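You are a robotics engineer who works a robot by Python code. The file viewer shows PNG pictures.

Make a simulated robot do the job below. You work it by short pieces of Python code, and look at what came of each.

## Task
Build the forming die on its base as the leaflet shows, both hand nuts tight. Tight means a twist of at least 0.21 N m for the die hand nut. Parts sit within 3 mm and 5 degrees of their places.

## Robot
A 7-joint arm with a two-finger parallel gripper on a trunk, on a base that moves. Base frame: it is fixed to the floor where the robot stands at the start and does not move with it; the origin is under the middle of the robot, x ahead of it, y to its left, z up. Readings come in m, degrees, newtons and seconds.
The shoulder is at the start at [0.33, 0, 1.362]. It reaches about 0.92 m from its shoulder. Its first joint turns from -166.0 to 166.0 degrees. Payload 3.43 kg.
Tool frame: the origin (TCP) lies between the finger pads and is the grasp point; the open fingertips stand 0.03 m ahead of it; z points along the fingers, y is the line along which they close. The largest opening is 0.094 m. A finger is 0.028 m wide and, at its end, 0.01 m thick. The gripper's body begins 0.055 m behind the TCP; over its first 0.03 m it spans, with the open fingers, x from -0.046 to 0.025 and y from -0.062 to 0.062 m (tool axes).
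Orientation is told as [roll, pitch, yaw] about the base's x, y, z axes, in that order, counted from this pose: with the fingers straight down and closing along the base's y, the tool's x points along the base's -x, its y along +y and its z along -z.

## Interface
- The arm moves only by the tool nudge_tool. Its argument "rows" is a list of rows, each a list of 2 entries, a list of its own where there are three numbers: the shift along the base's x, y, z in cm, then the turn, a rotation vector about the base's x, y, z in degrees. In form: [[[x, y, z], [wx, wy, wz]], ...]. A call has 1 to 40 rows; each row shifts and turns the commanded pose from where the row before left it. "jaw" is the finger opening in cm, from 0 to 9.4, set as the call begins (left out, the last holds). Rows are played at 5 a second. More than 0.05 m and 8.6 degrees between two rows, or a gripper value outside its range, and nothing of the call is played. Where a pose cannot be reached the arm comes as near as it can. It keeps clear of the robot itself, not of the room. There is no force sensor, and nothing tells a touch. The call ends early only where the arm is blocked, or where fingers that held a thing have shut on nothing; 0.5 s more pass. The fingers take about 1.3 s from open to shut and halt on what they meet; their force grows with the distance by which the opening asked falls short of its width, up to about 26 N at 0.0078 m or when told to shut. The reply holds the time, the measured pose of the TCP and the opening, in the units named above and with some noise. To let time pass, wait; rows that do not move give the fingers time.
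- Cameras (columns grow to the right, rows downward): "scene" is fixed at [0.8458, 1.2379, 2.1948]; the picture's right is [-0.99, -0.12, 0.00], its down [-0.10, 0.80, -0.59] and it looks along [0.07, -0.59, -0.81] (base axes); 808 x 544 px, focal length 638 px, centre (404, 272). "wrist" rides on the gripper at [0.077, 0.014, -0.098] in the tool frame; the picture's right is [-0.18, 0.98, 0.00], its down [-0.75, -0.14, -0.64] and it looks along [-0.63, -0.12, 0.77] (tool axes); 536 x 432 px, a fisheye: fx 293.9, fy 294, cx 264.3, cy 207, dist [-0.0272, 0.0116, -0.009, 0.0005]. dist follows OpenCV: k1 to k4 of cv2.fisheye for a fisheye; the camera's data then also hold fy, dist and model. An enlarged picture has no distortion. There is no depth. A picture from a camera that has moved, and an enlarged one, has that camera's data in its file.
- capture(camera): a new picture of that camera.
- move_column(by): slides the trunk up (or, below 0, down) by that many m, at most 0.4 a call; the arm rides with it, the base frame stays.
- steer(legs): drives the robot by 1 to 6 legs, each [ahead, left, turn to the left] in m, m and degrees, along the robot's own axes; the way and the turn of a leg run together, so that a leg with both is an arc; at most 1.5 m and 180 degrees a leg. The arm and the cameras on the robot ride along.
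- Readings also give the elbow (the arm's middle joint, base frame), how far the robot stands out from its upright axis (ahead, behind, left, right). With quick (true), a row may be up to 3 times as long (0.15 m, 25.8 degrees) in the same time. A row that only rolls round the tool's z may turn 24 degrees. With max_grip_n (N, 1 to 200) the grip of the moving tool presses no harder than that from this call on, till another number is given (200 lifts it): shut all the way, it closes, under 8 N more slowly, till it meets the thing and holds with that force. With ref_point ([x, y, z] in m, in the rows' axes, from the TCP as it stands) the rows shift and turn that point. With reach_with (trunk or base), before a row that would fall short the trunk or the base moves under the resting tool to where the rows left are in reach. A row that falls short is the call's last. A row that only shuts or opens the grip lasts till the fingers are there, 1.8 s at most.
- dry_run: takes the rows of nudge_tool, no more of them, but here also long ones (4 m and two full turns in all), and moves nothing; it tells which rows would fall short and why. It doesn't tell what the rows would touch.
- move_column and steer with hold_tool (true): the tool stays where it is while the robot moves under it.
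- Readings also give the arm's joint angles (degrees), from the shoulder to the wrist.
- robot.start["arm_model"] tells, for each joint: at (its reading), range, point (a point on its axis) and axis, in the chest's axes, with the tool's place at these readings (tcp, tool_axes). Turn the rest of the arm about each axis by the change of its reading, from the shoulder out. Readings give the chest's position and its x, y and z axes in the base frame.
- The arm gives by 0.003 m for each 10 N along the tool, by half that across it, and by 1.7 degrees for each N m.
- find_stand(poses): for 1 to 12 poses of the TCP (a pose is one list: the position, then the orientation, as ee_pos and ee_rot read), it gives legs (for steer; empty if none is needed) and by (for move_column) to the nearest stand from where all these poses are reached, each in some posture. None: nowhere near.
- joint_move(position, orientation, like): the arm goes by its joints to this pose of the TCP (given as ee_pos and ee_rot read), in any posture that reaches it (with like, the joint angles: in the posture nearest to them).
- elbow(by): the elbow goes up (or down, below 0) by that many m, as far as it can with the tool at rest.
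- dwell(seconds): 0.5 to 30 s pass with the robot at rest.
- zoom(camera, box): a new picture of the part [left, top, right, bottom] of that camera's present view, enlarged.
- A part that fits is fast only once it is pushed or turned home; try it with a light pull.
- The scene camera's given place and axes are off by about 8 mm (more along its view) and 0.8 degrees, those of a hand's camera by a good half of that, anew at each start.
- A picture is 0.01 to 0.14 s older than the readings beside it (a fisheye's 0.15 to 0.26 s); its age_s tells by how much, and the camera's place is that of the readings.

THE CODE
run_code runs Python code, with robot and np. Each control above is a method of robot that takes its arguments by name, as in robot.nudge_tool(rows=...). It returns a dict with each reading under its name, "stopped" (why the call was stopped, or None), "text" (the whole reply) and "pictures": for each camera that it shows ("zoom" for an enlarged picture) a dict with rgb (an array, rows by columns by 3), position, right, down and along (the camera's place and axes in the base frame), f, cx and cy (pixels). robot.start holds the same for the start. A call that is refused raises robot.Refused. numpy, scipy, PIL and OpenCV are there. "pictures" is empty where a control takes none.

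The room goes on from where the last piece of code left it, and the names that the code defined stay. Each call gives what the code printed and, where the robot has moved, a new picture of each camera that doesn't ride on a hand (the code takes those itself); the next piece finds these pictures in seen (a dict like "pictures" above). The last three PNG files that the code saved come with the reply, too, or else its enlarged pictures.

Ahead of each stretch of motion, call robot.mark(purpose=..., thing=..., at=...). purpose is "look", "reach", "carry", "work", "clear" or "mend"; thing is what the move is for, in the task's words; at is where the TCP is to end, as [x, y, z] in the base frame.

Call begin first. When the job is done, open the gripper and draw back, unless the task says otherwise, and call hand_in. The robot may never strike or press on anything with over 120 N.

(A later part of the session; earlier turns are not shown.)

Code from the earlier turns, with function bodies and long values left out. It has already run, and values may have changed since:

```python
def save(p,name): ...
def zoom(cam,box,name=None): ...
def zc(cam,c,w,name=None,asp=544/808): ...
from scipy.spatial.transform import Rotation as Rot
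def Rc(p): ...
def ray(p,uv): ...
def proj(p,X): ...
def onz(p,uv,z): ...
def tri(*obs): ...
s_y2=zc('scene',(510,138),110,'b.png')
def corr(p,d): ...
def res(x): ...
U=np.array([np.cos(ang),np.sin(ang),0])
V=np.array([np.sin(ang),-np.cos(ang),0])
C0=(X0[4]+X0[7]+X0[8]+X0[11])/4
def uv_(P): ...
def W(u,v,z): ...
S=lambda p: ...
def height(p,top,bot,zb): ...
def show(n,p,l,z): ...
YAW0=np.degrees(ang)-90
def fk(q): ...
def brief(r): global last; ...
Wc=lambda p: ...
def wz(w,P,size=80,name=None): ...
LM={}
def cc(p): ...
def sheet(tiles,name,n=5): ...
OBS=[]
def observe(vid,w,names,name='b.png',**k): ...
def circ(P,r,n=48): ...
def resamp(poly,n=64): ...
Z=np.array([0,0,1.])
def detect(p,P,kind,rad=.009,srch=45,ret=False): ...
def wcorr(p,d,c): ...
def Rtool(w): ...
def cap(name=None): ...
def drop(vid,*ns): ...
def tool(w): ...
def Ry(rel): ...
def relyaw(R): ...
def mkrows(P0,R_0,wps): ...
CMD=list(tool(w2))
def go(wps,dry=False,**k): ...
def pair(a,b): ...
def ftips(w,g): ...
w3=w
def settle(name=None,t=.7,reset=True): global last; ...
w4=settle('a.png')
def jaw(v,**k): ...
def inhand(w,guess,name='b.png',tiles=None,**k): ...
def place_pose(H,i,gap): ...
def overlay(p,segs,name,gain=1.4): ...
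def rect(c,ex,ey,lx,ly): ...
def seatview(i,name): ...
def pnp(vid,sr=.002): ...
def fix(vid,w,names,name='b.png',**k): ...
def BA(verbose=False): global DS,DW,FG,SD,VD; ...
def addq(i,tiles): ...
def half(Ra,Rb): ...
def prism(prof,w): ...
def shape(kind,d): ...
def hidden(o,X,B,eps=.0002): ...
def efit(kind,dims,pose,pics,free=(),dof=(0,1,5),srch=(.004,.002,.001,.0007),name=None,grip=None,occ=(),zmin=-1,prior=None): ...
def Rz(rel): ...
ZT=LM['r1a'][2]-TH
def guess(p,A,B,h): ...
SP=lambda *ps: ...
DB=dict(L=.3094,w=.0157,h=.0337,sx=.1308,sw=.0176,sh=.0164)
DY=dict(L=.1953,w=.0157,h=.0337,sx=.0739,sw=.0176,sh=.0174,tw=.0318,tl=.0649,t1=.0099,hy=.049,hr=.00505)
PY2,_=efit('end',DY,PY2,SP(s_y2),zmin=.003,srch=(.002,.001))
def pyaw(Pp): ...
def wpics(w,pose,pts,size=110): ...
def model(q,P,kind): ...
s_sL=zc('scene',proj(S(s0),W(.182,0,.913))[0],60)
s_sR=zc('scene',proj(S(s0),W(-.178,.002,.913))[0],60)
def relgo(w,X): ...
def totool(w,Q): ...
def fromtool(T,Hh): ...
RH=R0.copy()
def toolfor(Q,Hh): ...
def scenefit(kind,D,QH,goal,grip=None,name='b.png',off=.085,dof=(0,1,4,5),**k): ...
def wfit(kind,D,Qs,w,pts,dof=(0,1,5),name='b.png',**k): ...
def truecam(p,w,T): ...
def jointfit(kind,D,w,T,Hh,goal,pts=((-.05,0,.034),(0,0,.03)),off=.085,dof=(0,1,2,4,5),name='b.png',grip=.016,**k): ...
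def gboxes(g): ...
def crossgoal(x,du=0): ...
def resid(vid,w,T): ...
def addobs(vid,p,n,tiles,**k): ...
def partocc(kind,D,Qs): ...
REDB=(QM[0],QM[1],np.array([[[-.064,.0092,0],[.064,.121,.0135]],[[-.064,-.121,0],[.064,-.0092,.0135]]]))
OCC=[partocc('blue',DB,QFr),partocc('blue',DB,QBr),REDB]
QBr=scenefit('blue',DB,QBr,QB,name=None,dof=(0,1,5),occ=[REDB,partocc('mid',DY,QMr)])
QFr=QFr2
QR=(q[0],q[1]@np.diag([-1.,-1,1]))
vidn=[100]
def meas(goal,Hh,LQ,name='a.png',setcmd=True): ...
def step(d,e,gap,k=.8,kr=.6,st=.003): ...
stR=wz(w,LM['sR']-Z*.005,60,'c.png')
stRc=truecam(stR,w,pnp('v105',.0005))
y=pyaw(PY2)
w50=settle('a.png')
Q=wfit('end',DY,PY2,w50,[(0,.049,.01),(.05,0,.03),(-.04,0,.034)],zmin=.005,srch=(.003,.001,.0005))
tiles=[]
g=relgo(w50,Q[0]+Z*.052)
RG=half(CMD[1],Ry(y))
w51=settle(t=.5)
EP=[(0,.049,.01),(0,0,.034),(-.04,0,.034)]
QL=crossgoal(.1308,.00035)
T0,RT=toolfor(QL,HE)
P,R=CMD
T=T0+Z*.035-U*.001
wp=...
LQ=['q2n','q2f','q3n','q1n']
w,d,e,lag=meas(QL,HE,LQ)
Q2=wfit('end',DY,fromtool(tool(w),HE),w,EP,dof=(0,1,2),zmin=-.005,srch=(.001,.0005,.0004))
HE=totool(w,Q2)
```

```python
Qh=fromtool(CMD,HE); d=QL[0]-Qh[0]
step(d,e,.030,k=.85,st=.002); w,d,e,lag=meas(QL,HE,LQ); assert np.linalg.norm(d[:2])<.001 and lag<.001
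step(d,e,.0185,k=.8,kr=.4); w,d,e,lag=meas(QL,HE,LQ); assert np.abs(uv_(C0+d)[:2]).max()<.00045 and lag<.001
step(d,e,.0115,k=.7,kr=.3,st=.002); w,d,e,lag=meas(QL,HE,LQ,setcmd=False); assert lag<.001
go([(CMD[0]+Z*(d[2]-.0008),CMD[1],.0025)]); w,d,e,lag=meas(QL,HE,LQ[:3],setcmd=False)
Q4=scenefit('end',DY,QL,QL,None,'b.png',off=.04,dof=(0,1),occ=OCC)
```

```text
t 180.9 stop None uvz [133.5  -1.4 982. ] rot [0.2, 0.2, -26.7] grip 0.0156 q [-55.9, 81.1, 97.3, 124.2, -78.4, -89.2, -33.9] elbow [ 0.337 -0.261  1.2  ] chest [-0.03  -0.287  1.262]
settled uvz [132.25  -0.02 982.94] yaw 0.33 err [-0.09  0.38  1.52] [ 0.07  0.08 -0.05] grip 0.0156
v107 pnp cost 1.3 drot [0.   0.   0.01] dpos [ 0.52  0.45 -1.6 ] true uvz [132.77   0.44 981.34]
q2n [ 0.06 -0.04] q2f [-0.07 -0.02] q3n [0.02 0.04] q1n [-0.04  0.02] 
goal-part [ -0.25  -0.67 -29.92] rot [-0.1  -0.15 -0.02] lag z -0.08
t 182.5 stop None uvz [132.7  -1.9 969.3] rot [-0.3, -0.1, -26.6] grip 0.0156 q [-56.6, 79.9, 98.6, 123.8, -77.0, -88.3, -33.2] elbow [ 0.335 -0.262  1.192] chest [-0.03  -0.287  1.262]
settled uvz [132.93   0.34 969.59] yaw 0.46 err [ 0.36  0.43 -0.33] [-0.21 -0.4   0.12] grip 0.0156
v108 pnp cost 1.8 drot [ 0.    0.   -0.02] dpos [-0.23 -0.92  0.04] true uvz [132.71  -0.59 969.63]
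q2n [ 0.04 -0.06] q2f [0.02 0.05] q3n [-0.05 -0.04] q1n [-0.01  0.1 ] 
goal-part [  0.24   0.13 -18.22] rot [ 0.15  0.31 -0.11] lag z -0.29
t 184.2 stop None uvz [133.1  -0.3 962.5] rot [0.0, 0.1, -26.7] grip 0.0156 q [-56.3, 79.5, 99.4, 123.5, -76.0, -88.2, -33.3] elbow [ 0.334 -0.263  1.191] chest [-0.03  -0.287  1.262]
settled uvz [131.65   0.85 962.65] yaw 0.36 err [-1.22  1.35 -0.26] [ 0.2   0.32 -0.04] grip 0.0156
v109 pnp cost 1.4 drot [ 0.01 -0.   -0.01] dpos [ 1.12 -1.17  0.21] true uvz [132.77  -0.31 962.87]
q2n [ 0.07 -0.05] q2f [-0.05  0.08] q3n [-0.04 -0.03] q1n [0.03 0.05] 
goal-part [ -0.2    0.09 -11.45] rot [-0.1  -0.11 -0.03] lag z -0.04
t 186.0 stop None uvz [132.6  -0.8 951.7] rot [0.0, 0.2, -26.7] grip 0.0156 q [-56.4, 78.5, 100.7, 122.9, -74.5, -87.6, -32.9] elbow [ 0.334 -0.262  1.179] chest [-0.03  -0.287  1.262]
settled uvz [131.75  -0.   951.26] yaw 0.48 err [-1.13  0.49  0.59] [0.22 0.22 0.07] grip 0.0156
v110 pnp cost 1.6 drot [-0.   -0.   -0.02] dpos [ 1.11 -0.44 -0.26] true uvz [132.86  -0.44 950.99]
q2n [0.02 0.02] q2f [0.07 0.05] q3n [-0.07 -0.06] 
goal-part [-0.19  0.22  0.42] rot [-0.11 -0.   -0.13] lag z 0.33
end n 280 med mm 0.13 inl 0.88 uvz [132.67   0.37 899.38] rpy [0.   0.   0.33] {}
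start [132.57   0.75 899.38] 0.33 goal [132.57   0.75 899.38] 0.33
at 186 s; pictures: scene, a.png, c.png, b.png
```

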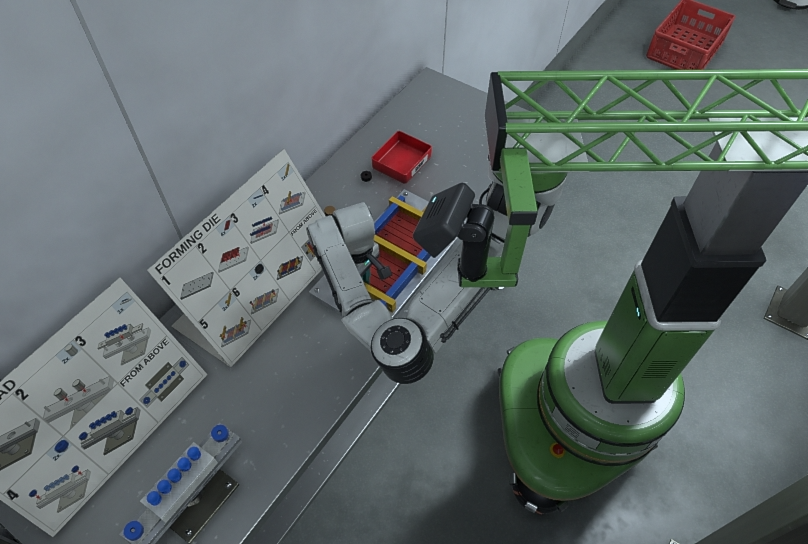

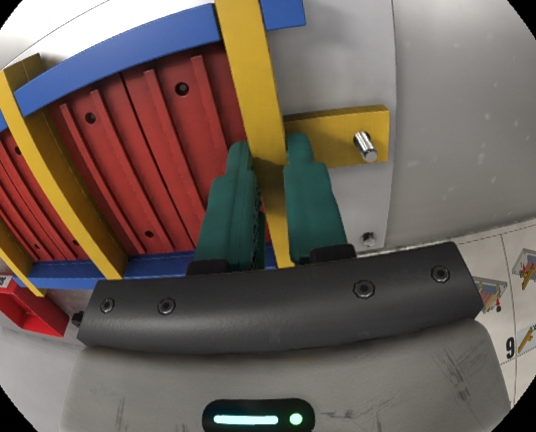

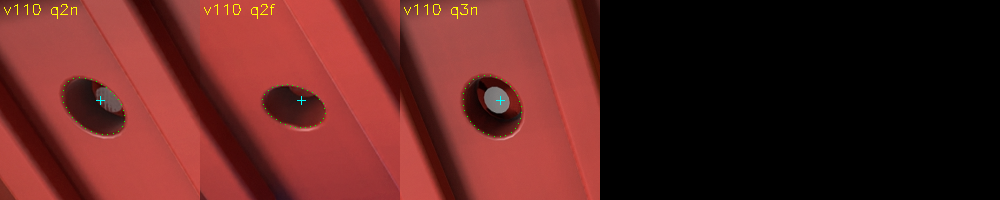

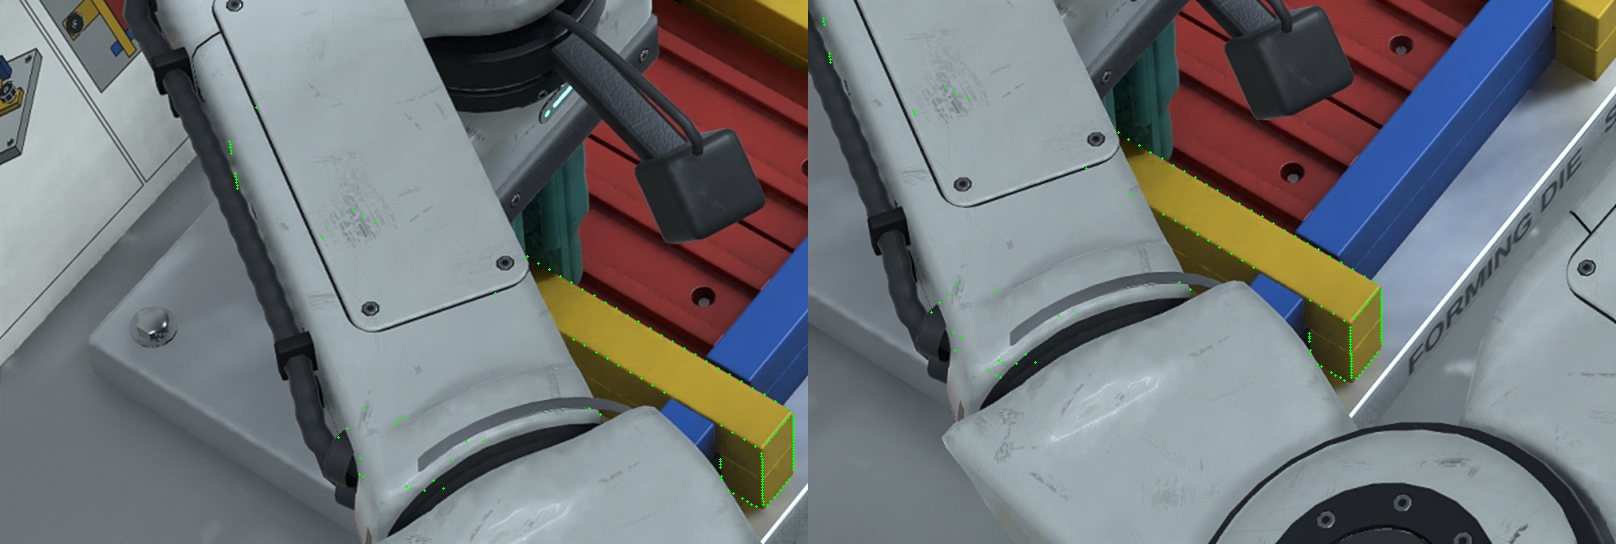

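```python
stL=wz(w,LM['sL']-Z*.005,60,'c.png'); stLc=truecam(stL,w,pnp('v110',.0005))
def gam(p,g=.5): return (255*(p['rgb']/255.)**g).astype(np.uint8)
sn1=zc('scene',(366,176),30); save(gam(sn1),'a.png')
save(np.hstack([gam(s_sL,.8)[:,204:604],gam(s_sR,.8)[:,204:604]]),'b.png')
print(proj(stLc,LM['sL']),proj(stRc,LM['sR']),proj(S(s_sL),LM['sL'])-[204,0],proj(S(s_sR),LM['sR'])+[196,0])
```

```text
v110 pnp cost 1.6 drot [-0.   -0.   -0.02] dpos [ 1.11 -0.44 -0.26] true uvz [132.86  -0.44 950.99]
[[257.6466 329.9178]] [[245.8074 316.5725]] [[188.944 223.859]] [[607.0141 222.2953]]
at 186 s; pictures: c.png, a.png, b.png
```

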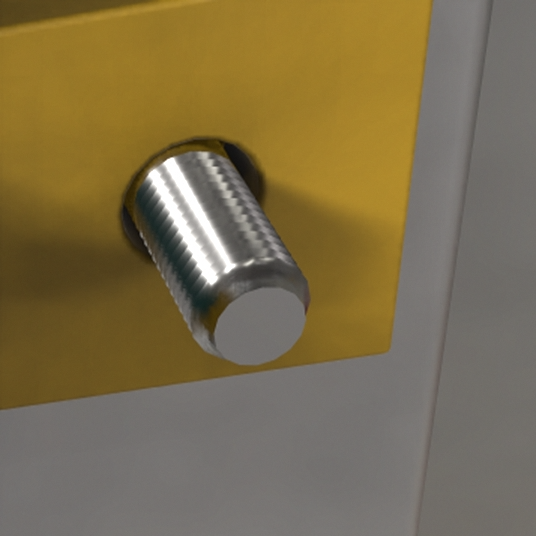

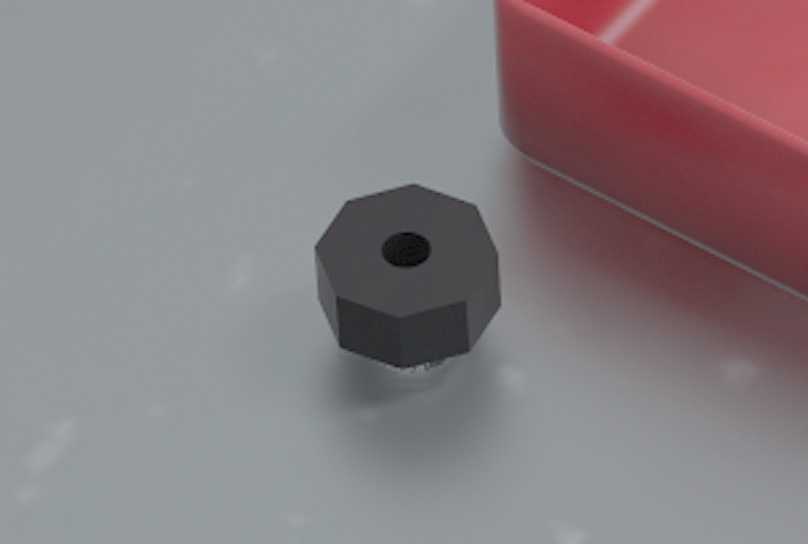

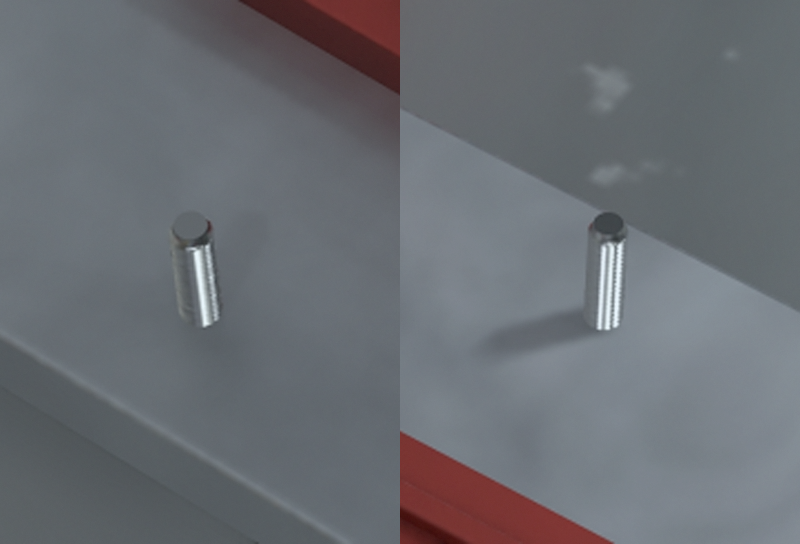

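```python
XL,e1=tri((stLc,(260.3,326)),(S(s_sL),(190.3+204,224.8))); XR,e2=tri((stRc,(248.5,314)),(S(s_sR),(608.5-196,223))); print(uv_(XL)*1e3,e1,uv_(XR)*1e3,e2)
LM['sL'],LM['sR']=XL,XR
top=[(413,183),(476,205),(497,252),(466,300),(401,317),(337,295),(314,247),(347,200)]
for h in (.022,.024,.026):
    X=np.array([onz(S(sn1),q,ZT+h) for q in top]); c=X.mean(0); a=np.degrees(np.arctan2(*(X-c)[:,[1,0]].T))-YAW0
    print(h,uv_(c)*1e3,'R',np.linalg.norm(X-c,axis=1).mean()*1e3,'vertex ang',(a%45).round(1),'knob h',height(S(sn1),(401,317),(403,369),ZT+h-.014))
print('hole d',np.linalg.norm(onz(S(sn1),(382,250),ZT+.024)-onz(S(sn1),(431,250),ZT+.024)))
X,e=tri((S(sn1),(406.5,250)),(Wc(w4),(67.5,121.5)),(Wc(w3),(118,89))); print(uv_(X)*1e3,e)
X,e=tri((S(sn1),(406.5,250)),(Wc(w4),(67.5,121.5))); print(uv_(X)*1e3,e); N1=X
X=np.array([onz(S(s_y2),q,N1[2]) for q in [(440,405),(412,416),(405,438),(421,458),(453,464)]]); N2=onz(S(s_y2),(447,435),N1[2]); print(uv_(N2)*1e3,((np.degrees(np.arctan2(*(X-N2)[:,[1,0]].T))-YAW0)%45).round(1))
print(last['joint angles'])
```

```text
[181.5992  -0.0922 927.5411] [3.69460877417389e-06, 3.6946087739639977e-06] [-177.2349    1.6856  928.3843] [1.2902535853976528e-05, 1.2902535853997133e-05]
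0.022 [-183.4559  221.7142  901.2362] R 15.898494054616242 vertex ang [32.6 32.1 32.9 31.8 33.4 32.6 32.6 32. ] knob h 0.012929437063545213
0.024 [-181.9664  220.4851  903.2362] R 15.873818704803186 vertex ang [32.6 32.1 32.9 31.8 33.4 32.6 32.6 32. ] knob h 0.012909585530644807
0.026 [-180.4769  219.256   905.2362] R 15.849143354990245 vertex ang [32.6 32.1 32.9 31.8 33.4 32.6 32.6 32. ] knob h 0.012889733997743735
hole d 0.008467357488757316
[-182.0471  221.9323  901.7442] [0.0011165704710950023, 0.0008601560039813502, 0.0017306140186336887]
[-184.5977  222.5839  899.9144] [0.00017059040485297317, 0.0001705904048529652]
[-471.1382  -90.7567  899.9144] [38.6 40.5 40.5 37.5 37.5]
[-56.4, 78.5, 100.8, 122.9, -74.5, -87.6, -32.9]
at 186 s; pictures: none, as the robot has not moved
```

```python
LM['sR']=W(-.1776,.0020,.9277)
robot.mark(purpose='clear',thing='second yellow end bar',at=(CMD[0]+Z*.05).tolist()); jaw(2.8)
P,R=CMD; g=N1+Z*(.03-.0115); y=55
go([(P+Z*.018,R,.01),(P+Z*.034,R,.024)])
wp=[(P+Z*.05-U*.03+V*.015,Ry(7),.04),(g+Z*.075+U*.025-V*.02,Ry(y),.04),(g+Z*.032,Ry(y),.018)]
go(wp,dry=True); robot.mark(purpose='reach',thing='first die hand nut',at=g.tolist()); go(wp,jaw=4.4); w60=settle('a.png')
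pn=wz(w60,N1,100); save(gam(pn),'b.png'); print(proj(Wc(pn),N1))
```

```text
t 187.2 stop None uvz [132.8  -0.9 951.2] rot [0.0, 0.1, -26.7] grip 0.0275 q [-56.4, 78.4, 100.8, 122.9, -74.5, -87.6, -32.8] elbow [ 0.334 -0.262  1.179] chest [-0.03  -0.287  1.262]
t 188.2 stop None uvz [132.8  -1.2 985.5] rot [-0.1, 0.1, -26.7] grip 0.0275 q [-55.9, 81.5, 97.0, 124.3, -79.1, -89.2, -33.8] elbow [ 0.337 -0.26   1.204] chest [-0.03  -0.287  1.262]
13 every row is in reach
t 191.3 stop None uvz [-184.8  221.9  950. ] rot [0.5, 0.3, 27.6] grip 0.0438 q [9.0, 73.7, 86.1, 80.2, -73.7, -91.2, -107.7] elbow [0.097 0.048 1.162] chest [-0.03  -0.287  1.262]
settled uvz [-183.94  223.47  951.27] yaw 54.81 err [0.65 0.89 0.85] [ 0.37 -0.08 -0.19] grip 0.0438
[[266.8351 281.6642]]
at 192 s; pictures: scene, a.png, b.png
```

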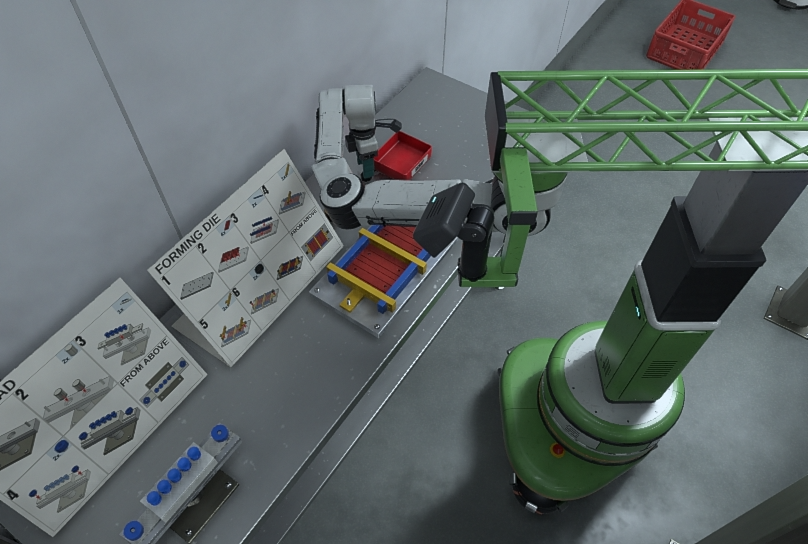

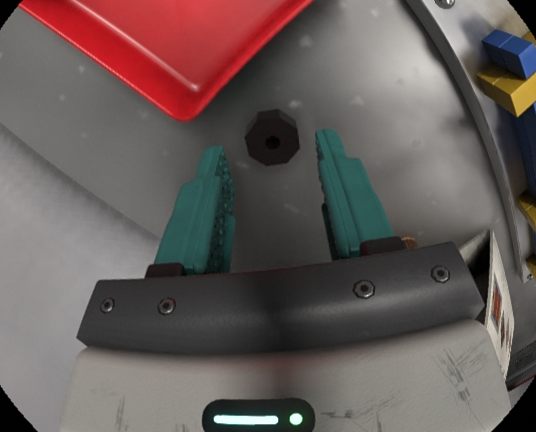

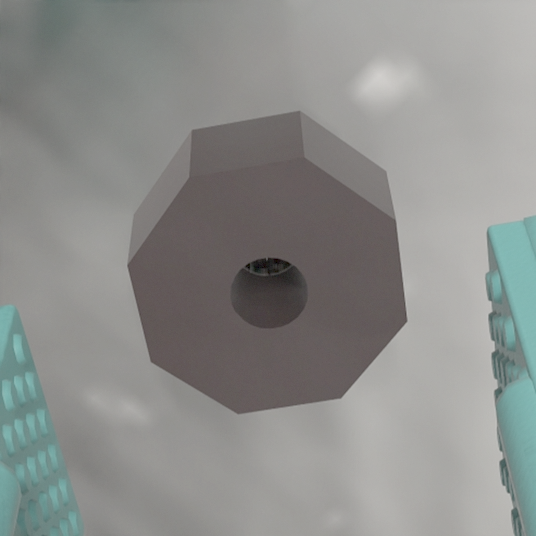

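```python
_shape=shape
def shape(kind,d):
    if kind!='nut': return _shape(kind,d)
    a=np.radians(22.5+45*np.arange(8)); v=np.stack([np.cos(a),np.sin(a),0*a],1)*d['R']; E=[]
    for p_,q_ in zip(v,np.roll(v,-1,0)): E+=[[p_,q_],[p_-Z*d['kh'],q_-Z*d['kh']],[p_,p_-Z*d['kh']]]
    q=circ([0,0,0],d['hr'],24); E+=[[a,b] for a,b in zip(q,np.roll(q,-1,0))]
    return np.array(E),('oct',d['R'],d['kh'])
_hidden=hidden
def hidden(o,X,B,eps=.0002):
    if isinstance(B,tuple):
        r,h=B[1:]; a,b=r*np.cos(np.pi/8),r*np.sin(np.pi/8); hid=np.zeros(len(X),bool)
        for k in range(4):
            Rk=Rot.from_euler('z',45*k,degrees=True).as_matrix(); hid|=_hidden(o@Rk,X@Rk,np.array([[[-a,-b,-h],[a,b,0]]]),eps)
        return hid
    return _hidden(o,X,B,eps)
def G_(p): q=dict(p); q['rgb']=gam(p); return q
DN=dict(R=.0159,kh=.013,hr=.0042)
X,e=tri((S(sn1),(406.5,250)),(Wc(pn),(269.5,292))); print(uv_(X)*1e3,e)
QN,DN=efit('nut',DN,(X,Rz(55)),[(G_(sn1),S(sn1)),(G_(pn),Wc(pn))],free=DN,dof=(0,1,2,5),srch=(.0015,.0008,.0004),name='c.png')
print('height',QN[0][2]-ZT,(uv_(QN[0])-uv_(tool(w60)[0]))*1e3)
QN,_=efit('nut',DN,QN,[(G_(pn),Wc(pn))],dof=(0,1,5),srch=(.0015,.0008,.0004))
g=relgo(w60,QN[0]+Z*.0185); CMD[1]=tool(w60)[1]; RG=half(half(CMD[1],Ry(pyaw(QN))),Ry(pyaw(QN)))
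go([(g+Z*.015,RG,.017),(g,RG,.008)]); jaw(0); w61=settle('a.png',t=.5)
def nutfit(w,Hh,dof=(0,1,2,5),name='b.png',srch=(.002,.001,.0004),T=None):
    Qs=fromtool(tool(w),Hh); p=wz(w,Qs[0],110)
    Qn,_=efit('nut',DN,Qs,[(G_(p),Wc(p))],dof=dof,srch=srch,name=name,grip=tool(w)+(last['grip_width']+.001,))
    H_=totool(w,Qn); print('nut in hand',(H_[0]*1e3).round(2),'yaw %.1f'%(pyaw(Qn)-relyaw(tool(w)[1]))); return H_
HN=nutfit(w61,(np.array([0,0,.0185]),RH))
```

```text
[-183.9122  222.5528  900.6113] [0.00045234020935345696, 0.0004523402093537312]
nut n 178 med mm 0.07 inl 0.97 uvz [-184.21  222.53  900.15] rpy [ 0.    0.   55.19] {'R': np.float64(15.9), 'kh': np.float64(13.08), 'hr': np.float64(4.23)}
height 0.020914459714623246 [ -0.2642  -0.9443 -51.1149]
nut n 120 med mm 0.12 inl 1.00 uvz [-183.62  223.25  900.15] rpy [ 0.    0.   54.79] {}
t 193.0 stop None uvz [-185.   222.   918.6] rot [0.1, -0.2, 27.7] grip 0.0438 q [9.1, 71.6, 88.5, 78.6, -71.6, -88.1, -107.1] elbow [0.092 0.045 1.149] chest [-0.031 -0.287  1.263]
t 193.9 stop None uvz [-184.8  222.5  918.9] rot [0.1, -0.2, 27.7] grip 0.0289 q [9.2, 71.6, 88.4, 78.6, -71.6, -88.1, -107.0] elbow [0.092 0.045 1.149] chest [-0.031 -0.287  1.263]
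settled uvz [-184.42  225.03  919.5 ] yaw 54.71 err [-0.14  2.66  1.7 ] [-0.05  0.37 -0.09] grip 0.0289
nut n 86 med mm 0.04 inl 1.00 uvz [-185.03  224.57  902.61] rpy [ 0.24 -0.26 54.8 ] {}
nut in hand [ 0.84 -0.05 16.88] yaw 0.1
at 194 s; pictures: scene, c.png, a.png, b.png
```

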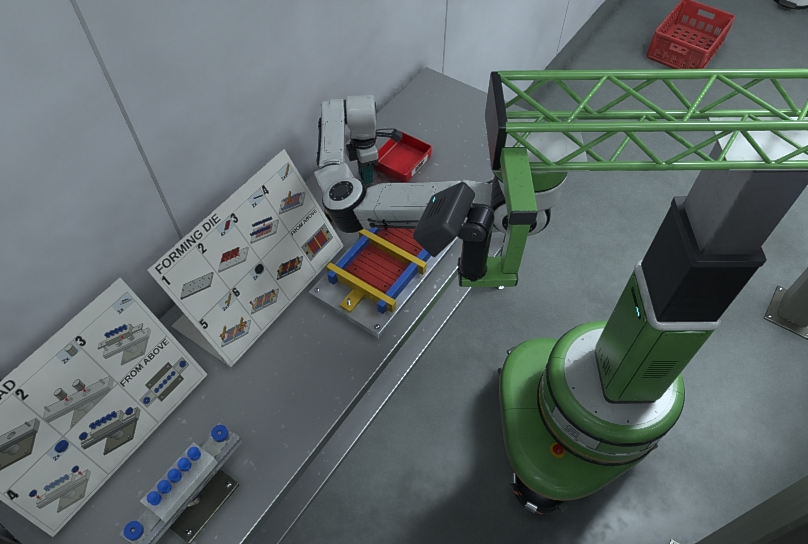

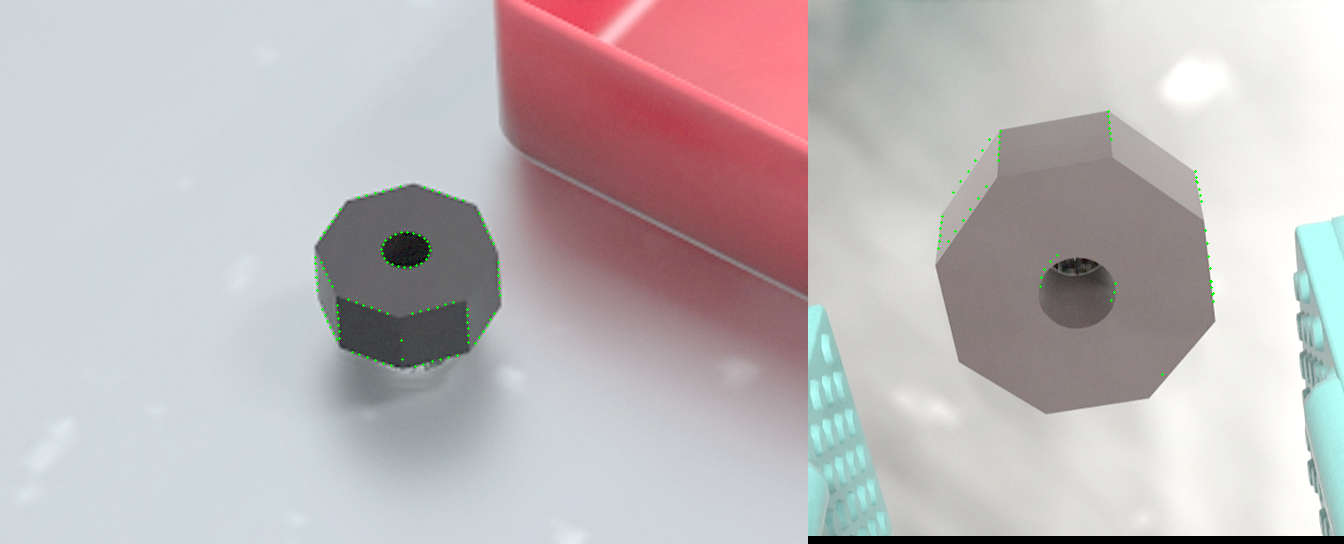

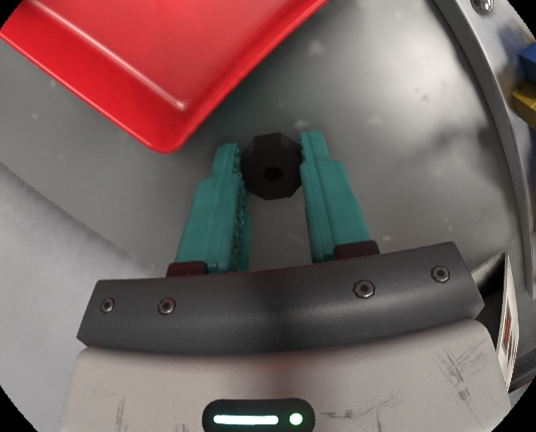

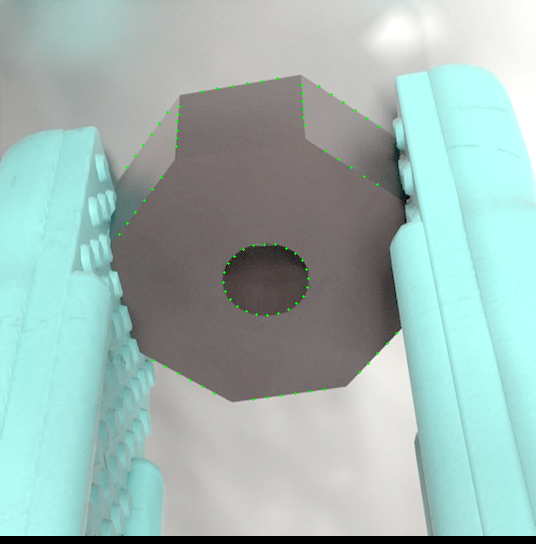

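```python
DN=dict(R=.016,kh=.0132,hr=.00425); NH=.021
HN=nutfit(w61,(np.array([0,0,.018]),RH),name=None); HN=(HN[0],RH)
QLr=scenefit('end',DY,QL,QL,None,None,off=.04,dof=(0,1,5),occ=OCC)
tiles=[]
for i in (2,3): addq(i,tiles)
RT=Ry(138); T0=LM['sL']+Z*NH-RT@HN[0]; T=T0+Z*.008; P,R=CMD
robot.mark(purpose='carry',thing='first die hand nut',at=T0.tolist())
wp=[(P+Z*.025,R,.013),(P+Z*.06-V*.02+U*.01,R,.022),(P+Z*.085-V*.07+U*.04,Ry(68),.035),(T+Z*.032-U*.025+V*.01,RT,.04),(T+Z*.012,RT,.02),(T,RT,.006)]
go(wp,dry=True); go(wp); w62=settle('a.png'); fix('w62',w62,['q2n','q3n','q1n','q0n'],'c.png'); resid('w62',w62,CMD)
p=wz(w62,LM['sL'],130); save(gam(p,.7),'b.png'); print(proj(truecam(p,w62,CMD),LM['sL']),(uv_(LM['sL'])-uv_(CMD[0]+CMD[1]@(HN[0]+[0,0,NH])))*1e3)
```

```text
nut n 85 med mm 0.04 inl 1.00 uvz [-184.68  224.9   901.89] rpy [ 0.24 -0.26 54.79] {}
nut in hand [ 0.37 -0.12 17.6 ] yaw 0.1
end n 620 med mm 0.09 inl 0.98 uvz [132.71   0.37 899.38] rpy [0.   0.   0.34] {}
start [132.57   0.75 899.38] 0.33 goal [132.57   0.75 899.38] 0.33
q2n [ 0.54 -0.32  0.  ]
q2f [ 0.5  -0.51  0.  ]
q3n [ 0.46 -0.14 -0.  ]
q3f [ 0.38 -0.26  0.  ]
20 every row is in reach
t 198.9 stop None uvz [180.5  -0.6 974.1] rot [-0.2, 0.1, 111.1] grip 0.0289 q [-62.1, 72.6, 91.8, 119.4, -73.7, -96.8, -159.2] elbow [ 0.327 -0.298  1.151] chest [-0.031 -0.287  1.263]
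settled uvz [181.3   -0.82 974.79] yaw 138.18 err [-0.46 -0.37  0.65] [-0.09  0.24  0.18] grip 0.0289
w62 pnp cost 1.6 drot [-0.   -0.01 -0.01] dpos [-0.19  1.2   0.29] true uvz [181.11   0.38 975.08]
q2n [0.04 0.12] q3n [-0.02 -0.11] 
[[268.1643 291.5583]] [ 0.4877 -0.8897 -8.9363]
at 199 s; pictures: scene, a.png, c.png, b.png
```

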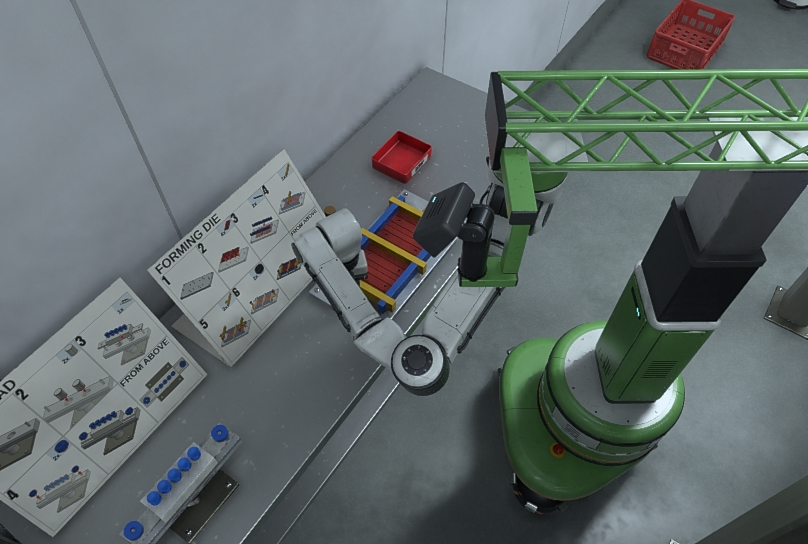

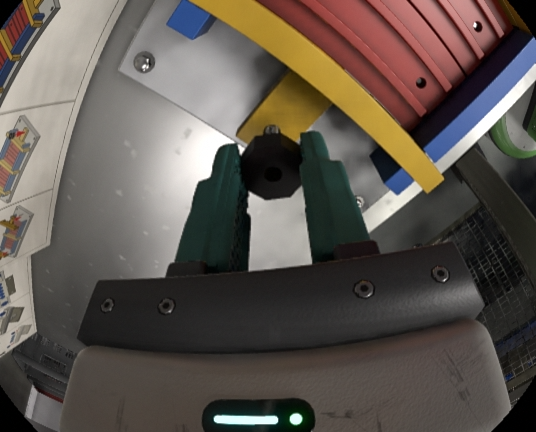

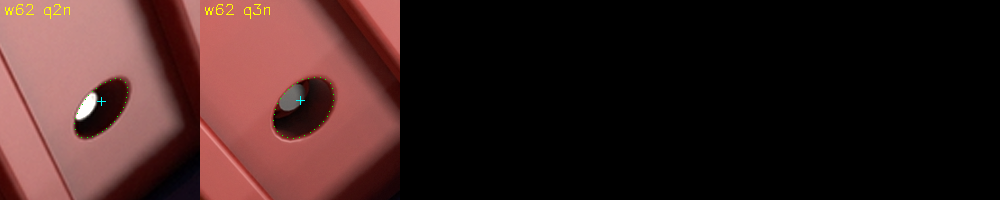

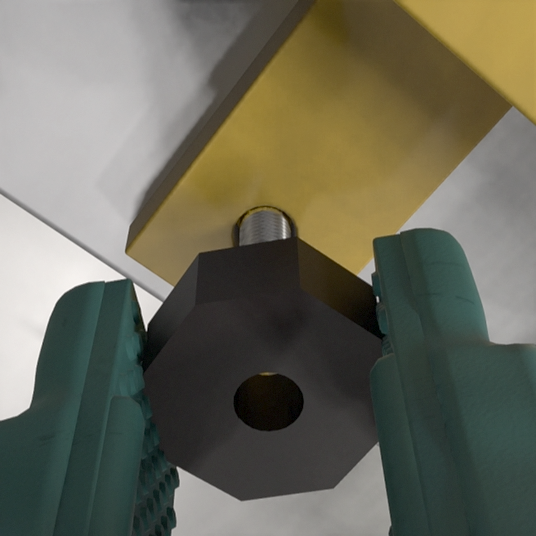

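```python
def barfix(w,Qb,name=None,nut=None):
    P,R=tool(w); oc=[partocc('blue',DB,QFr),partocc('blue',DB,QBr),REDB,((P+R@HN[0]) if nut is None else nut,Rz(0),np.array([[[-.016,-.016,-.021],[.016,.016,.001]]]))]
    pts=[(0,.04,.01)]+[q for q in [(0,0,.034),(.04,0,.034),(-.04,0,.034),(.085,0,.034),(-.085,0,.034)] if (lambda c:20<c[0]<516 and 10<c[1]<255)(proj(Wc(w),Qb[0]+Qb[1]@np.array(q))[0])]
    Qf,_=efit('end',DY,Qb,wpics(w,Qb,pts,120),dof=(0,1,2),grip=(P,R,last['grip_width']),occ=oc,zmin=.005,srch=(.0025,.001,.0004),name=name,prior=np.array([.0004]*3+[1]*3))
    print(' true uvz',(uv_(P+Qb[0]-Qf[0])*1e3).round(2)); return P+Qb[0]-Qf[0],R
def off(T,st): d=LM[st]-(T[0]+T[1]@(HN[0]+[0,0,NH])); print(' stud tip - nut foot',(uv_(C0+d)*1e3).round(2)); return d
T_=barfix(w62,QLr); off(T_,'sL'); nutfit(w62,HN,name=None)
CMD[0]=(CMD[0]+T_[0])/2; d=off(CMD,'sL'); RT=half(CMD[1],Ry(138))
go([(CMD[0]+d*[.9,.9,1]+Z*.002,RT,.0025)]); w63=settle('a.png'); fix('w63',w63,['q2n','q3n'],'c.png'); off(CMD,'sL'); T_=barfix(w63,QLr,'b.png'); off(T_,'sL');
```

```text
end n 274 med mm 0.17 inl 0.97 uvz [132.79  -0.76 899.41] rpy [0.   0.   0.34] {}
 true uvz [181.23   0.3  974.76]
 stud tip - nut foot [ 0.36 -0.82 -8.62]
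nut n 88 med mm 0.03 inl 1.00 uvz [181.2   -0.43 957.17] rpy [ -0.24  -0.09 138.25] {}
nut in hand [ 0.39 -0.11 17.62] yaw 0.1
 stud tip - nut foot [ 0.43 -0.85 -8.78]
t 200.3 stop None uvz [182.6  -1.1 966.3] rot [-0.2, 0.0, 111.1] grip 0.0289 q [-62.5, 72.0, 92.6, 119.1, -72.8, -96.4, -158.7] elbow [ 0.324 -0.296  1.146] chest [-0.03  -0.287  1.263]
settled uvz [181.62  -1.34 967.34] yaw 138.18 err [ 0.06 -0.91 -0.8 ] [-0.09  0.02  0.1 ] grip 0.0289
w63 pnp cost 1.0 drot [-0.   -0.   -0.01] dpos [0.51 0.7  0.26] true uvz [182.13  -0.64 967.61]
 stud tip - nut foot [-0.46  0.1  -1.47]
end n 279 med mm 0.12 inl 0.97 uvz [132.12  -0.23 899.33] rpy [0.   0.   0.34] {}
 true uvz [182.21  -0.74 967.39]
 stud tip - nut foot [-0.55  0.2  -1.25]
at 201 s; pictures: scene, a.png, c.png, b.png
```

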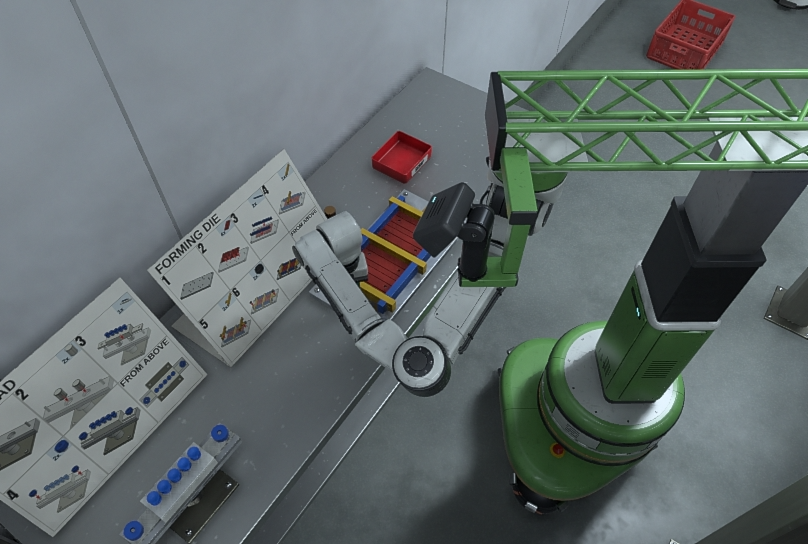

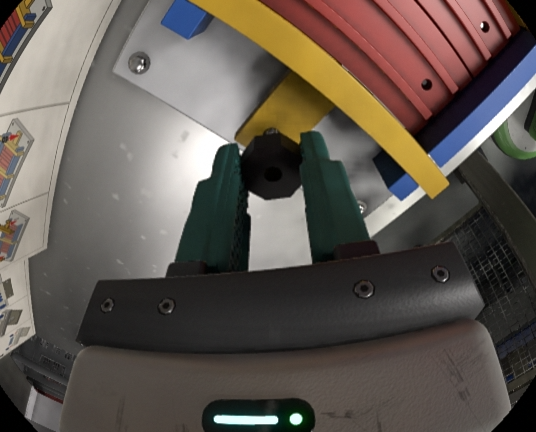

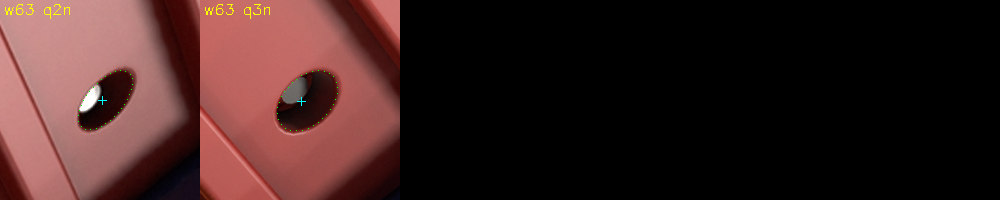

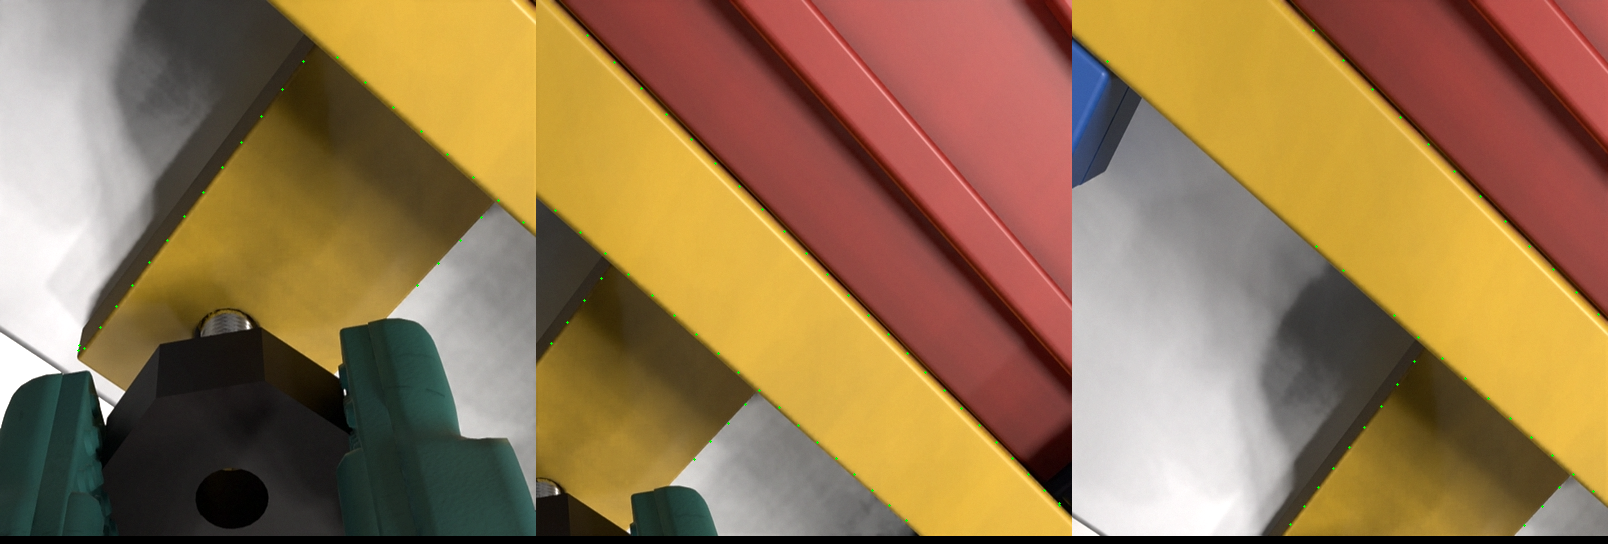

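```python
go([(CMD[0]-U*.0003+V*.0001-Z*.006,CMD[1],.0015)]); w64=settle('a.png'); print(uv_(CMD[0])*1e3)
observe('w64',w64,['q2n','q3n'],'c.png'); off(pnp('w64',.0005),'sL'); off(barfix(w64,QLr),'sL'); nutfit(w64,HN);
```

```text
t 202.2 stop None uvz [181.1  -2.  963.4] rot [-0.2, 0.0, 111.1] grip 0.0289 q [-62.6, 71.5, 93.1, 119.0, -72.1, -96.1, -158.5] elbow [ 0.324 -0.297  1.144] chest [-0.031 -0.287  1.263]
settled uvz [181.72  -0.59 962.56] yaw 138.03 err [-0.11 -0.05  0.96] [ 0.05 -0.02 -0.15] grip 0.0289
[181.8282  -0.5378 961.6092]
w64 pnp cost 0.0 drot [-0. -0. -0.] dpos [-0.29  0.36 -0.34] true uvz [181.43  -0.23 962.23]
 stud tip - nut foot [ 0.25 -0.28  3.92]
end n 253 med mm 0.11 inl 0.89 uvz [133.05   0.29 899.94] rpy [0.   0.   0.34] {}
 true uvz [181.38  -0.51 962.01]
 stud tip - nut foot [0.3  0.   4.13]
nut n 91 med mm 0.02 inl 1.00 uvz [181.6   -0.22 944.91] rpy [ -0.15  -0.02 138.11] {}
nut in hand [ 0.36 -0.12 17.66] yaw 0.1
at 203 s; pictures: scene, a.png, c.png, b.png
```

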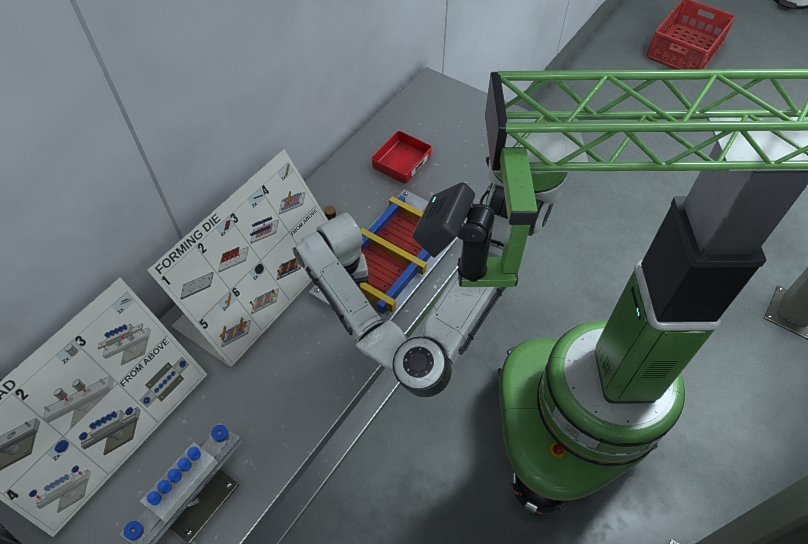

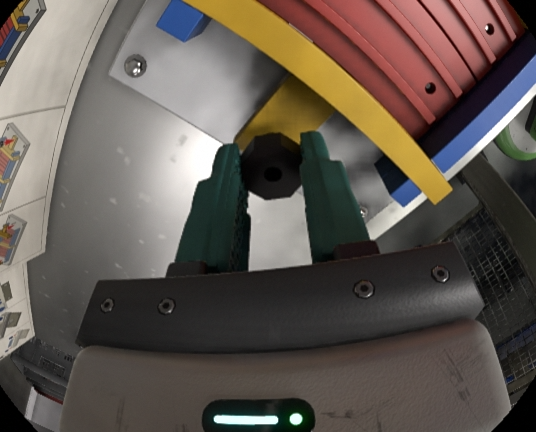

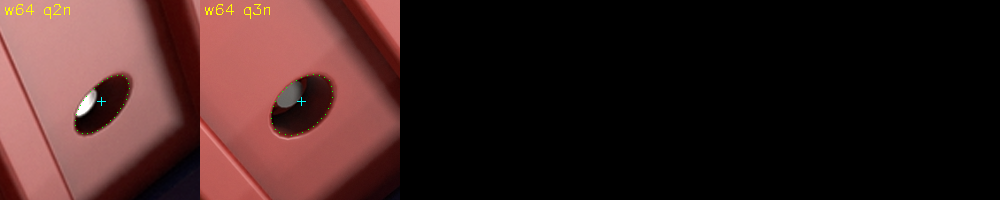

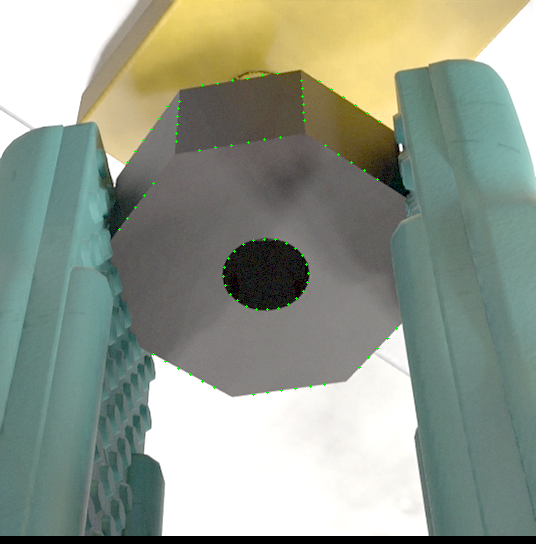

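```python
def state(st,LQ,Qb,name='a.png',t=.5):
    vidn[0]+=1; vid='v%d'%vidn[0]; w=settle(name,t=t); print(' cmd',(uv_(CMD[0])*1e3).round(2))
    observe(vid,w,LQ,'c.png'); T=None
    if any(o[0]==vid for o in OBS): T=pnp(vid,.0005); off(T,st)
    if Qb is not None: T2=barfix(w,Qb); off(T2,st); T=T2 if T is None else ((T[0]+T2[0])/2,T[1])
    return w,T
go([(CMD[0]-Z*.004,CMD[1],.0015)]); w,T=state('sL',['q2n','q3n'],QLr); nutfit(w,HN);
```

```text
t 203.7 stop None uvz [181.   -0.6 958.8] rot [-0.2, 0.0, 111.1] grip 0.0289 q [-62.6, 71.7, 94.0, 118.7, -71.9, -95.2, -158.5] elbow [ 0.325 -0.298  1.147] chest [-0.03  -0.287  1.264]
settled uvz [181.59  -0.68 957.96] yaw 138.11 err [-0.24 -0.15  0.35] [ 0.    0.11 -0.06] grip 0.0289
 cmd [181.83  -0.54 957.61]
v111 pnp cost 1.1 drot [-0.   -0.01 -0.01] dpos [0.24 0.63 0.53] true uvz [181.83  -0.06 958.49]
 stud tip - nut foot [-0.24 -0.48  7.65]
end n 261 med mm 0.17 inl 0.99 uvz [132.42   0.07 899.29] rpy [0.   0.   0.34] {}
 true uvz [181.88  -0.39 958.05]
 stud tip - nut foot [-0.29 -0.15  8.09]
nut n 90 med mm 0.02 inl 1.00 uvz [181.5   -0.29 940.33] rpy [ -0.27  -0.07 138.19] {}
nut in hand [ 0.38 -0.12 17.63] yaw 0.1
at 204 s; pictures: scene, a.png, c.png, b.png
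```

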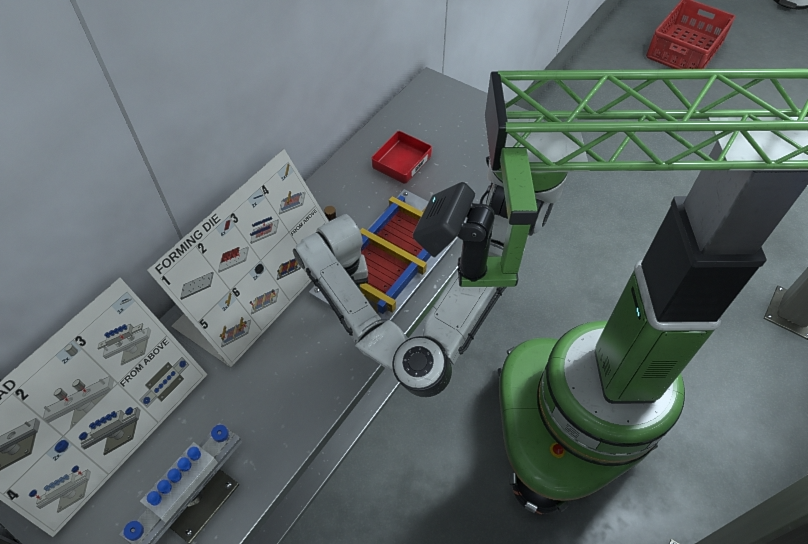

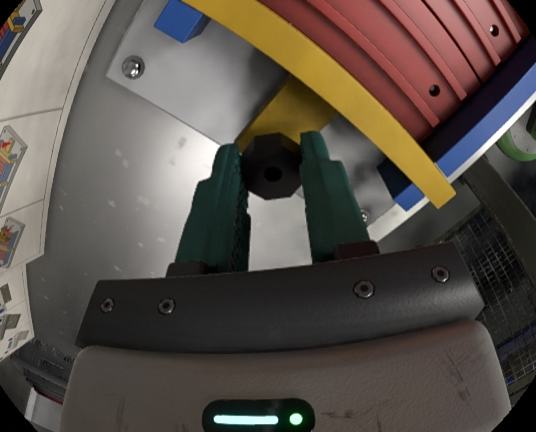

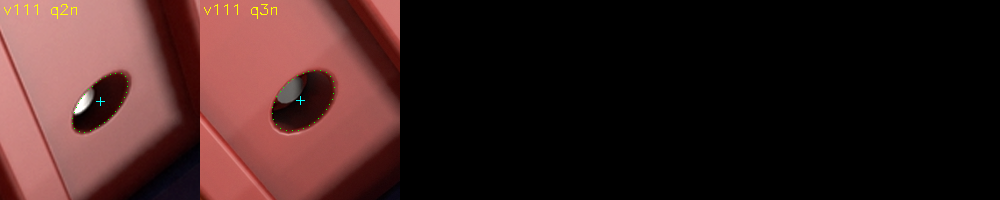

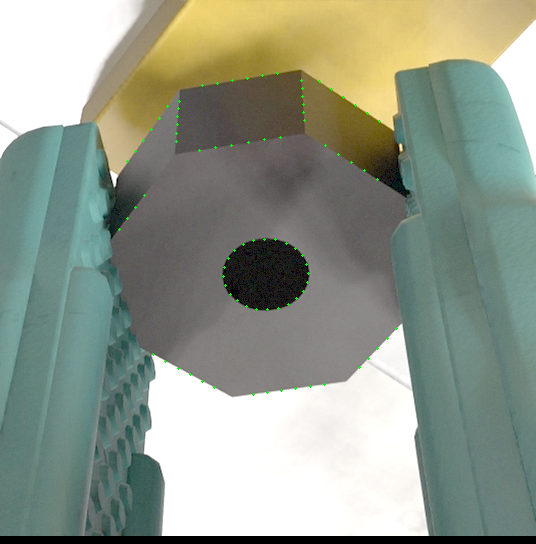

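```python
for i in range(3):
    go([(CMD[0]-Z*.004,CMD[1],.002)]); w,T=state('sL',['q2n','q3n'],QLr); lag=T[0][2]-CMD[0][2]; print('lag',lag)
    if lag>.0015: break
nutfit(w,HN);
```

```text
t 205.1 stop None uvz [181.3  -1.5 954.3] rot [-0.2, 0.0, 111.0] grip 0.0289 q [-62.7, 71.4, 94.4, 118.5, -71.3, -95.0, -158.4] elbow [ 0.325 -0.299  1.142] chest [-0.03  -0.287  1.264]
settled uvz [181.47  -0.28 954.72] yaw 138.17 err [-0.36  0.26  1.11] [ 0.04  0.04 -0.01] grip 0.0289
 cmd [181.83  -0.54 953.61]
v112 pnp cost 0.7 drot [-0.   -0.   -0.01] dpos [ 0.11 -0.02 -0.93] true uvz [181.58  -0.31 953.78]
 stud tip - nut foot [ 0.06 -0.2  12.36]
end n 272 med mm 0.13 inl 0.97 uvz [132.52   0.55 900.6 ] rpy [0.   0.   0.34] {}
 true uvz [181.66  -0.46 953.49]
 stud tip - nut foot [-0.03 -0.05 12.65]
lag 2.935163968387222e-05
t 206.4 stop None uvz [181.7  -1.2 953.2] rot [-0.3, -0.1, 111.2] grip 0.0289 q [-62.6, 71.3, 94.6, 118.5, -71.0, -95.0, -158.5] elbow [ 0.325 -0.299  1.142] chest [-0.03  -0.287  1.264]
settled uvz [183.05  -0.12 953.03] yaw 138.19 err [1.22 0.41 3.42] [0.01 0.35 0.02] grip 0.0289
 cmd [181.83  -0.54 949.61]
v113 pnp cost 1.2 drot [ 0.   -0.01 -0.01] dpos [-1.25 -0.06  0.26] true uvz [181.8   -0.18 953.29]
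 stud tip - nut foot [-0.37 -0.35 12.85]
end n 248 med mm 0.13 inl 0.85 uvz [134.     0.69 899.56] rpy [0.   0.   0.34] {}
 true uvz [181.76  -0.45 952.85]
 stud tip - nut foot [-0.33 -0.08 13.29]
lag 0.003459227107360796
nut n 91 med mm 0.03 inl 1.00 uvz [182.94   0.37 935.55] rpy [ -0.44  -0.23 138.25] {}
nut in hand [ 0.51 -0.11 17.48] yaw 0.1
at 207 s; pictures: scene, a.png, c.png, b.png
```

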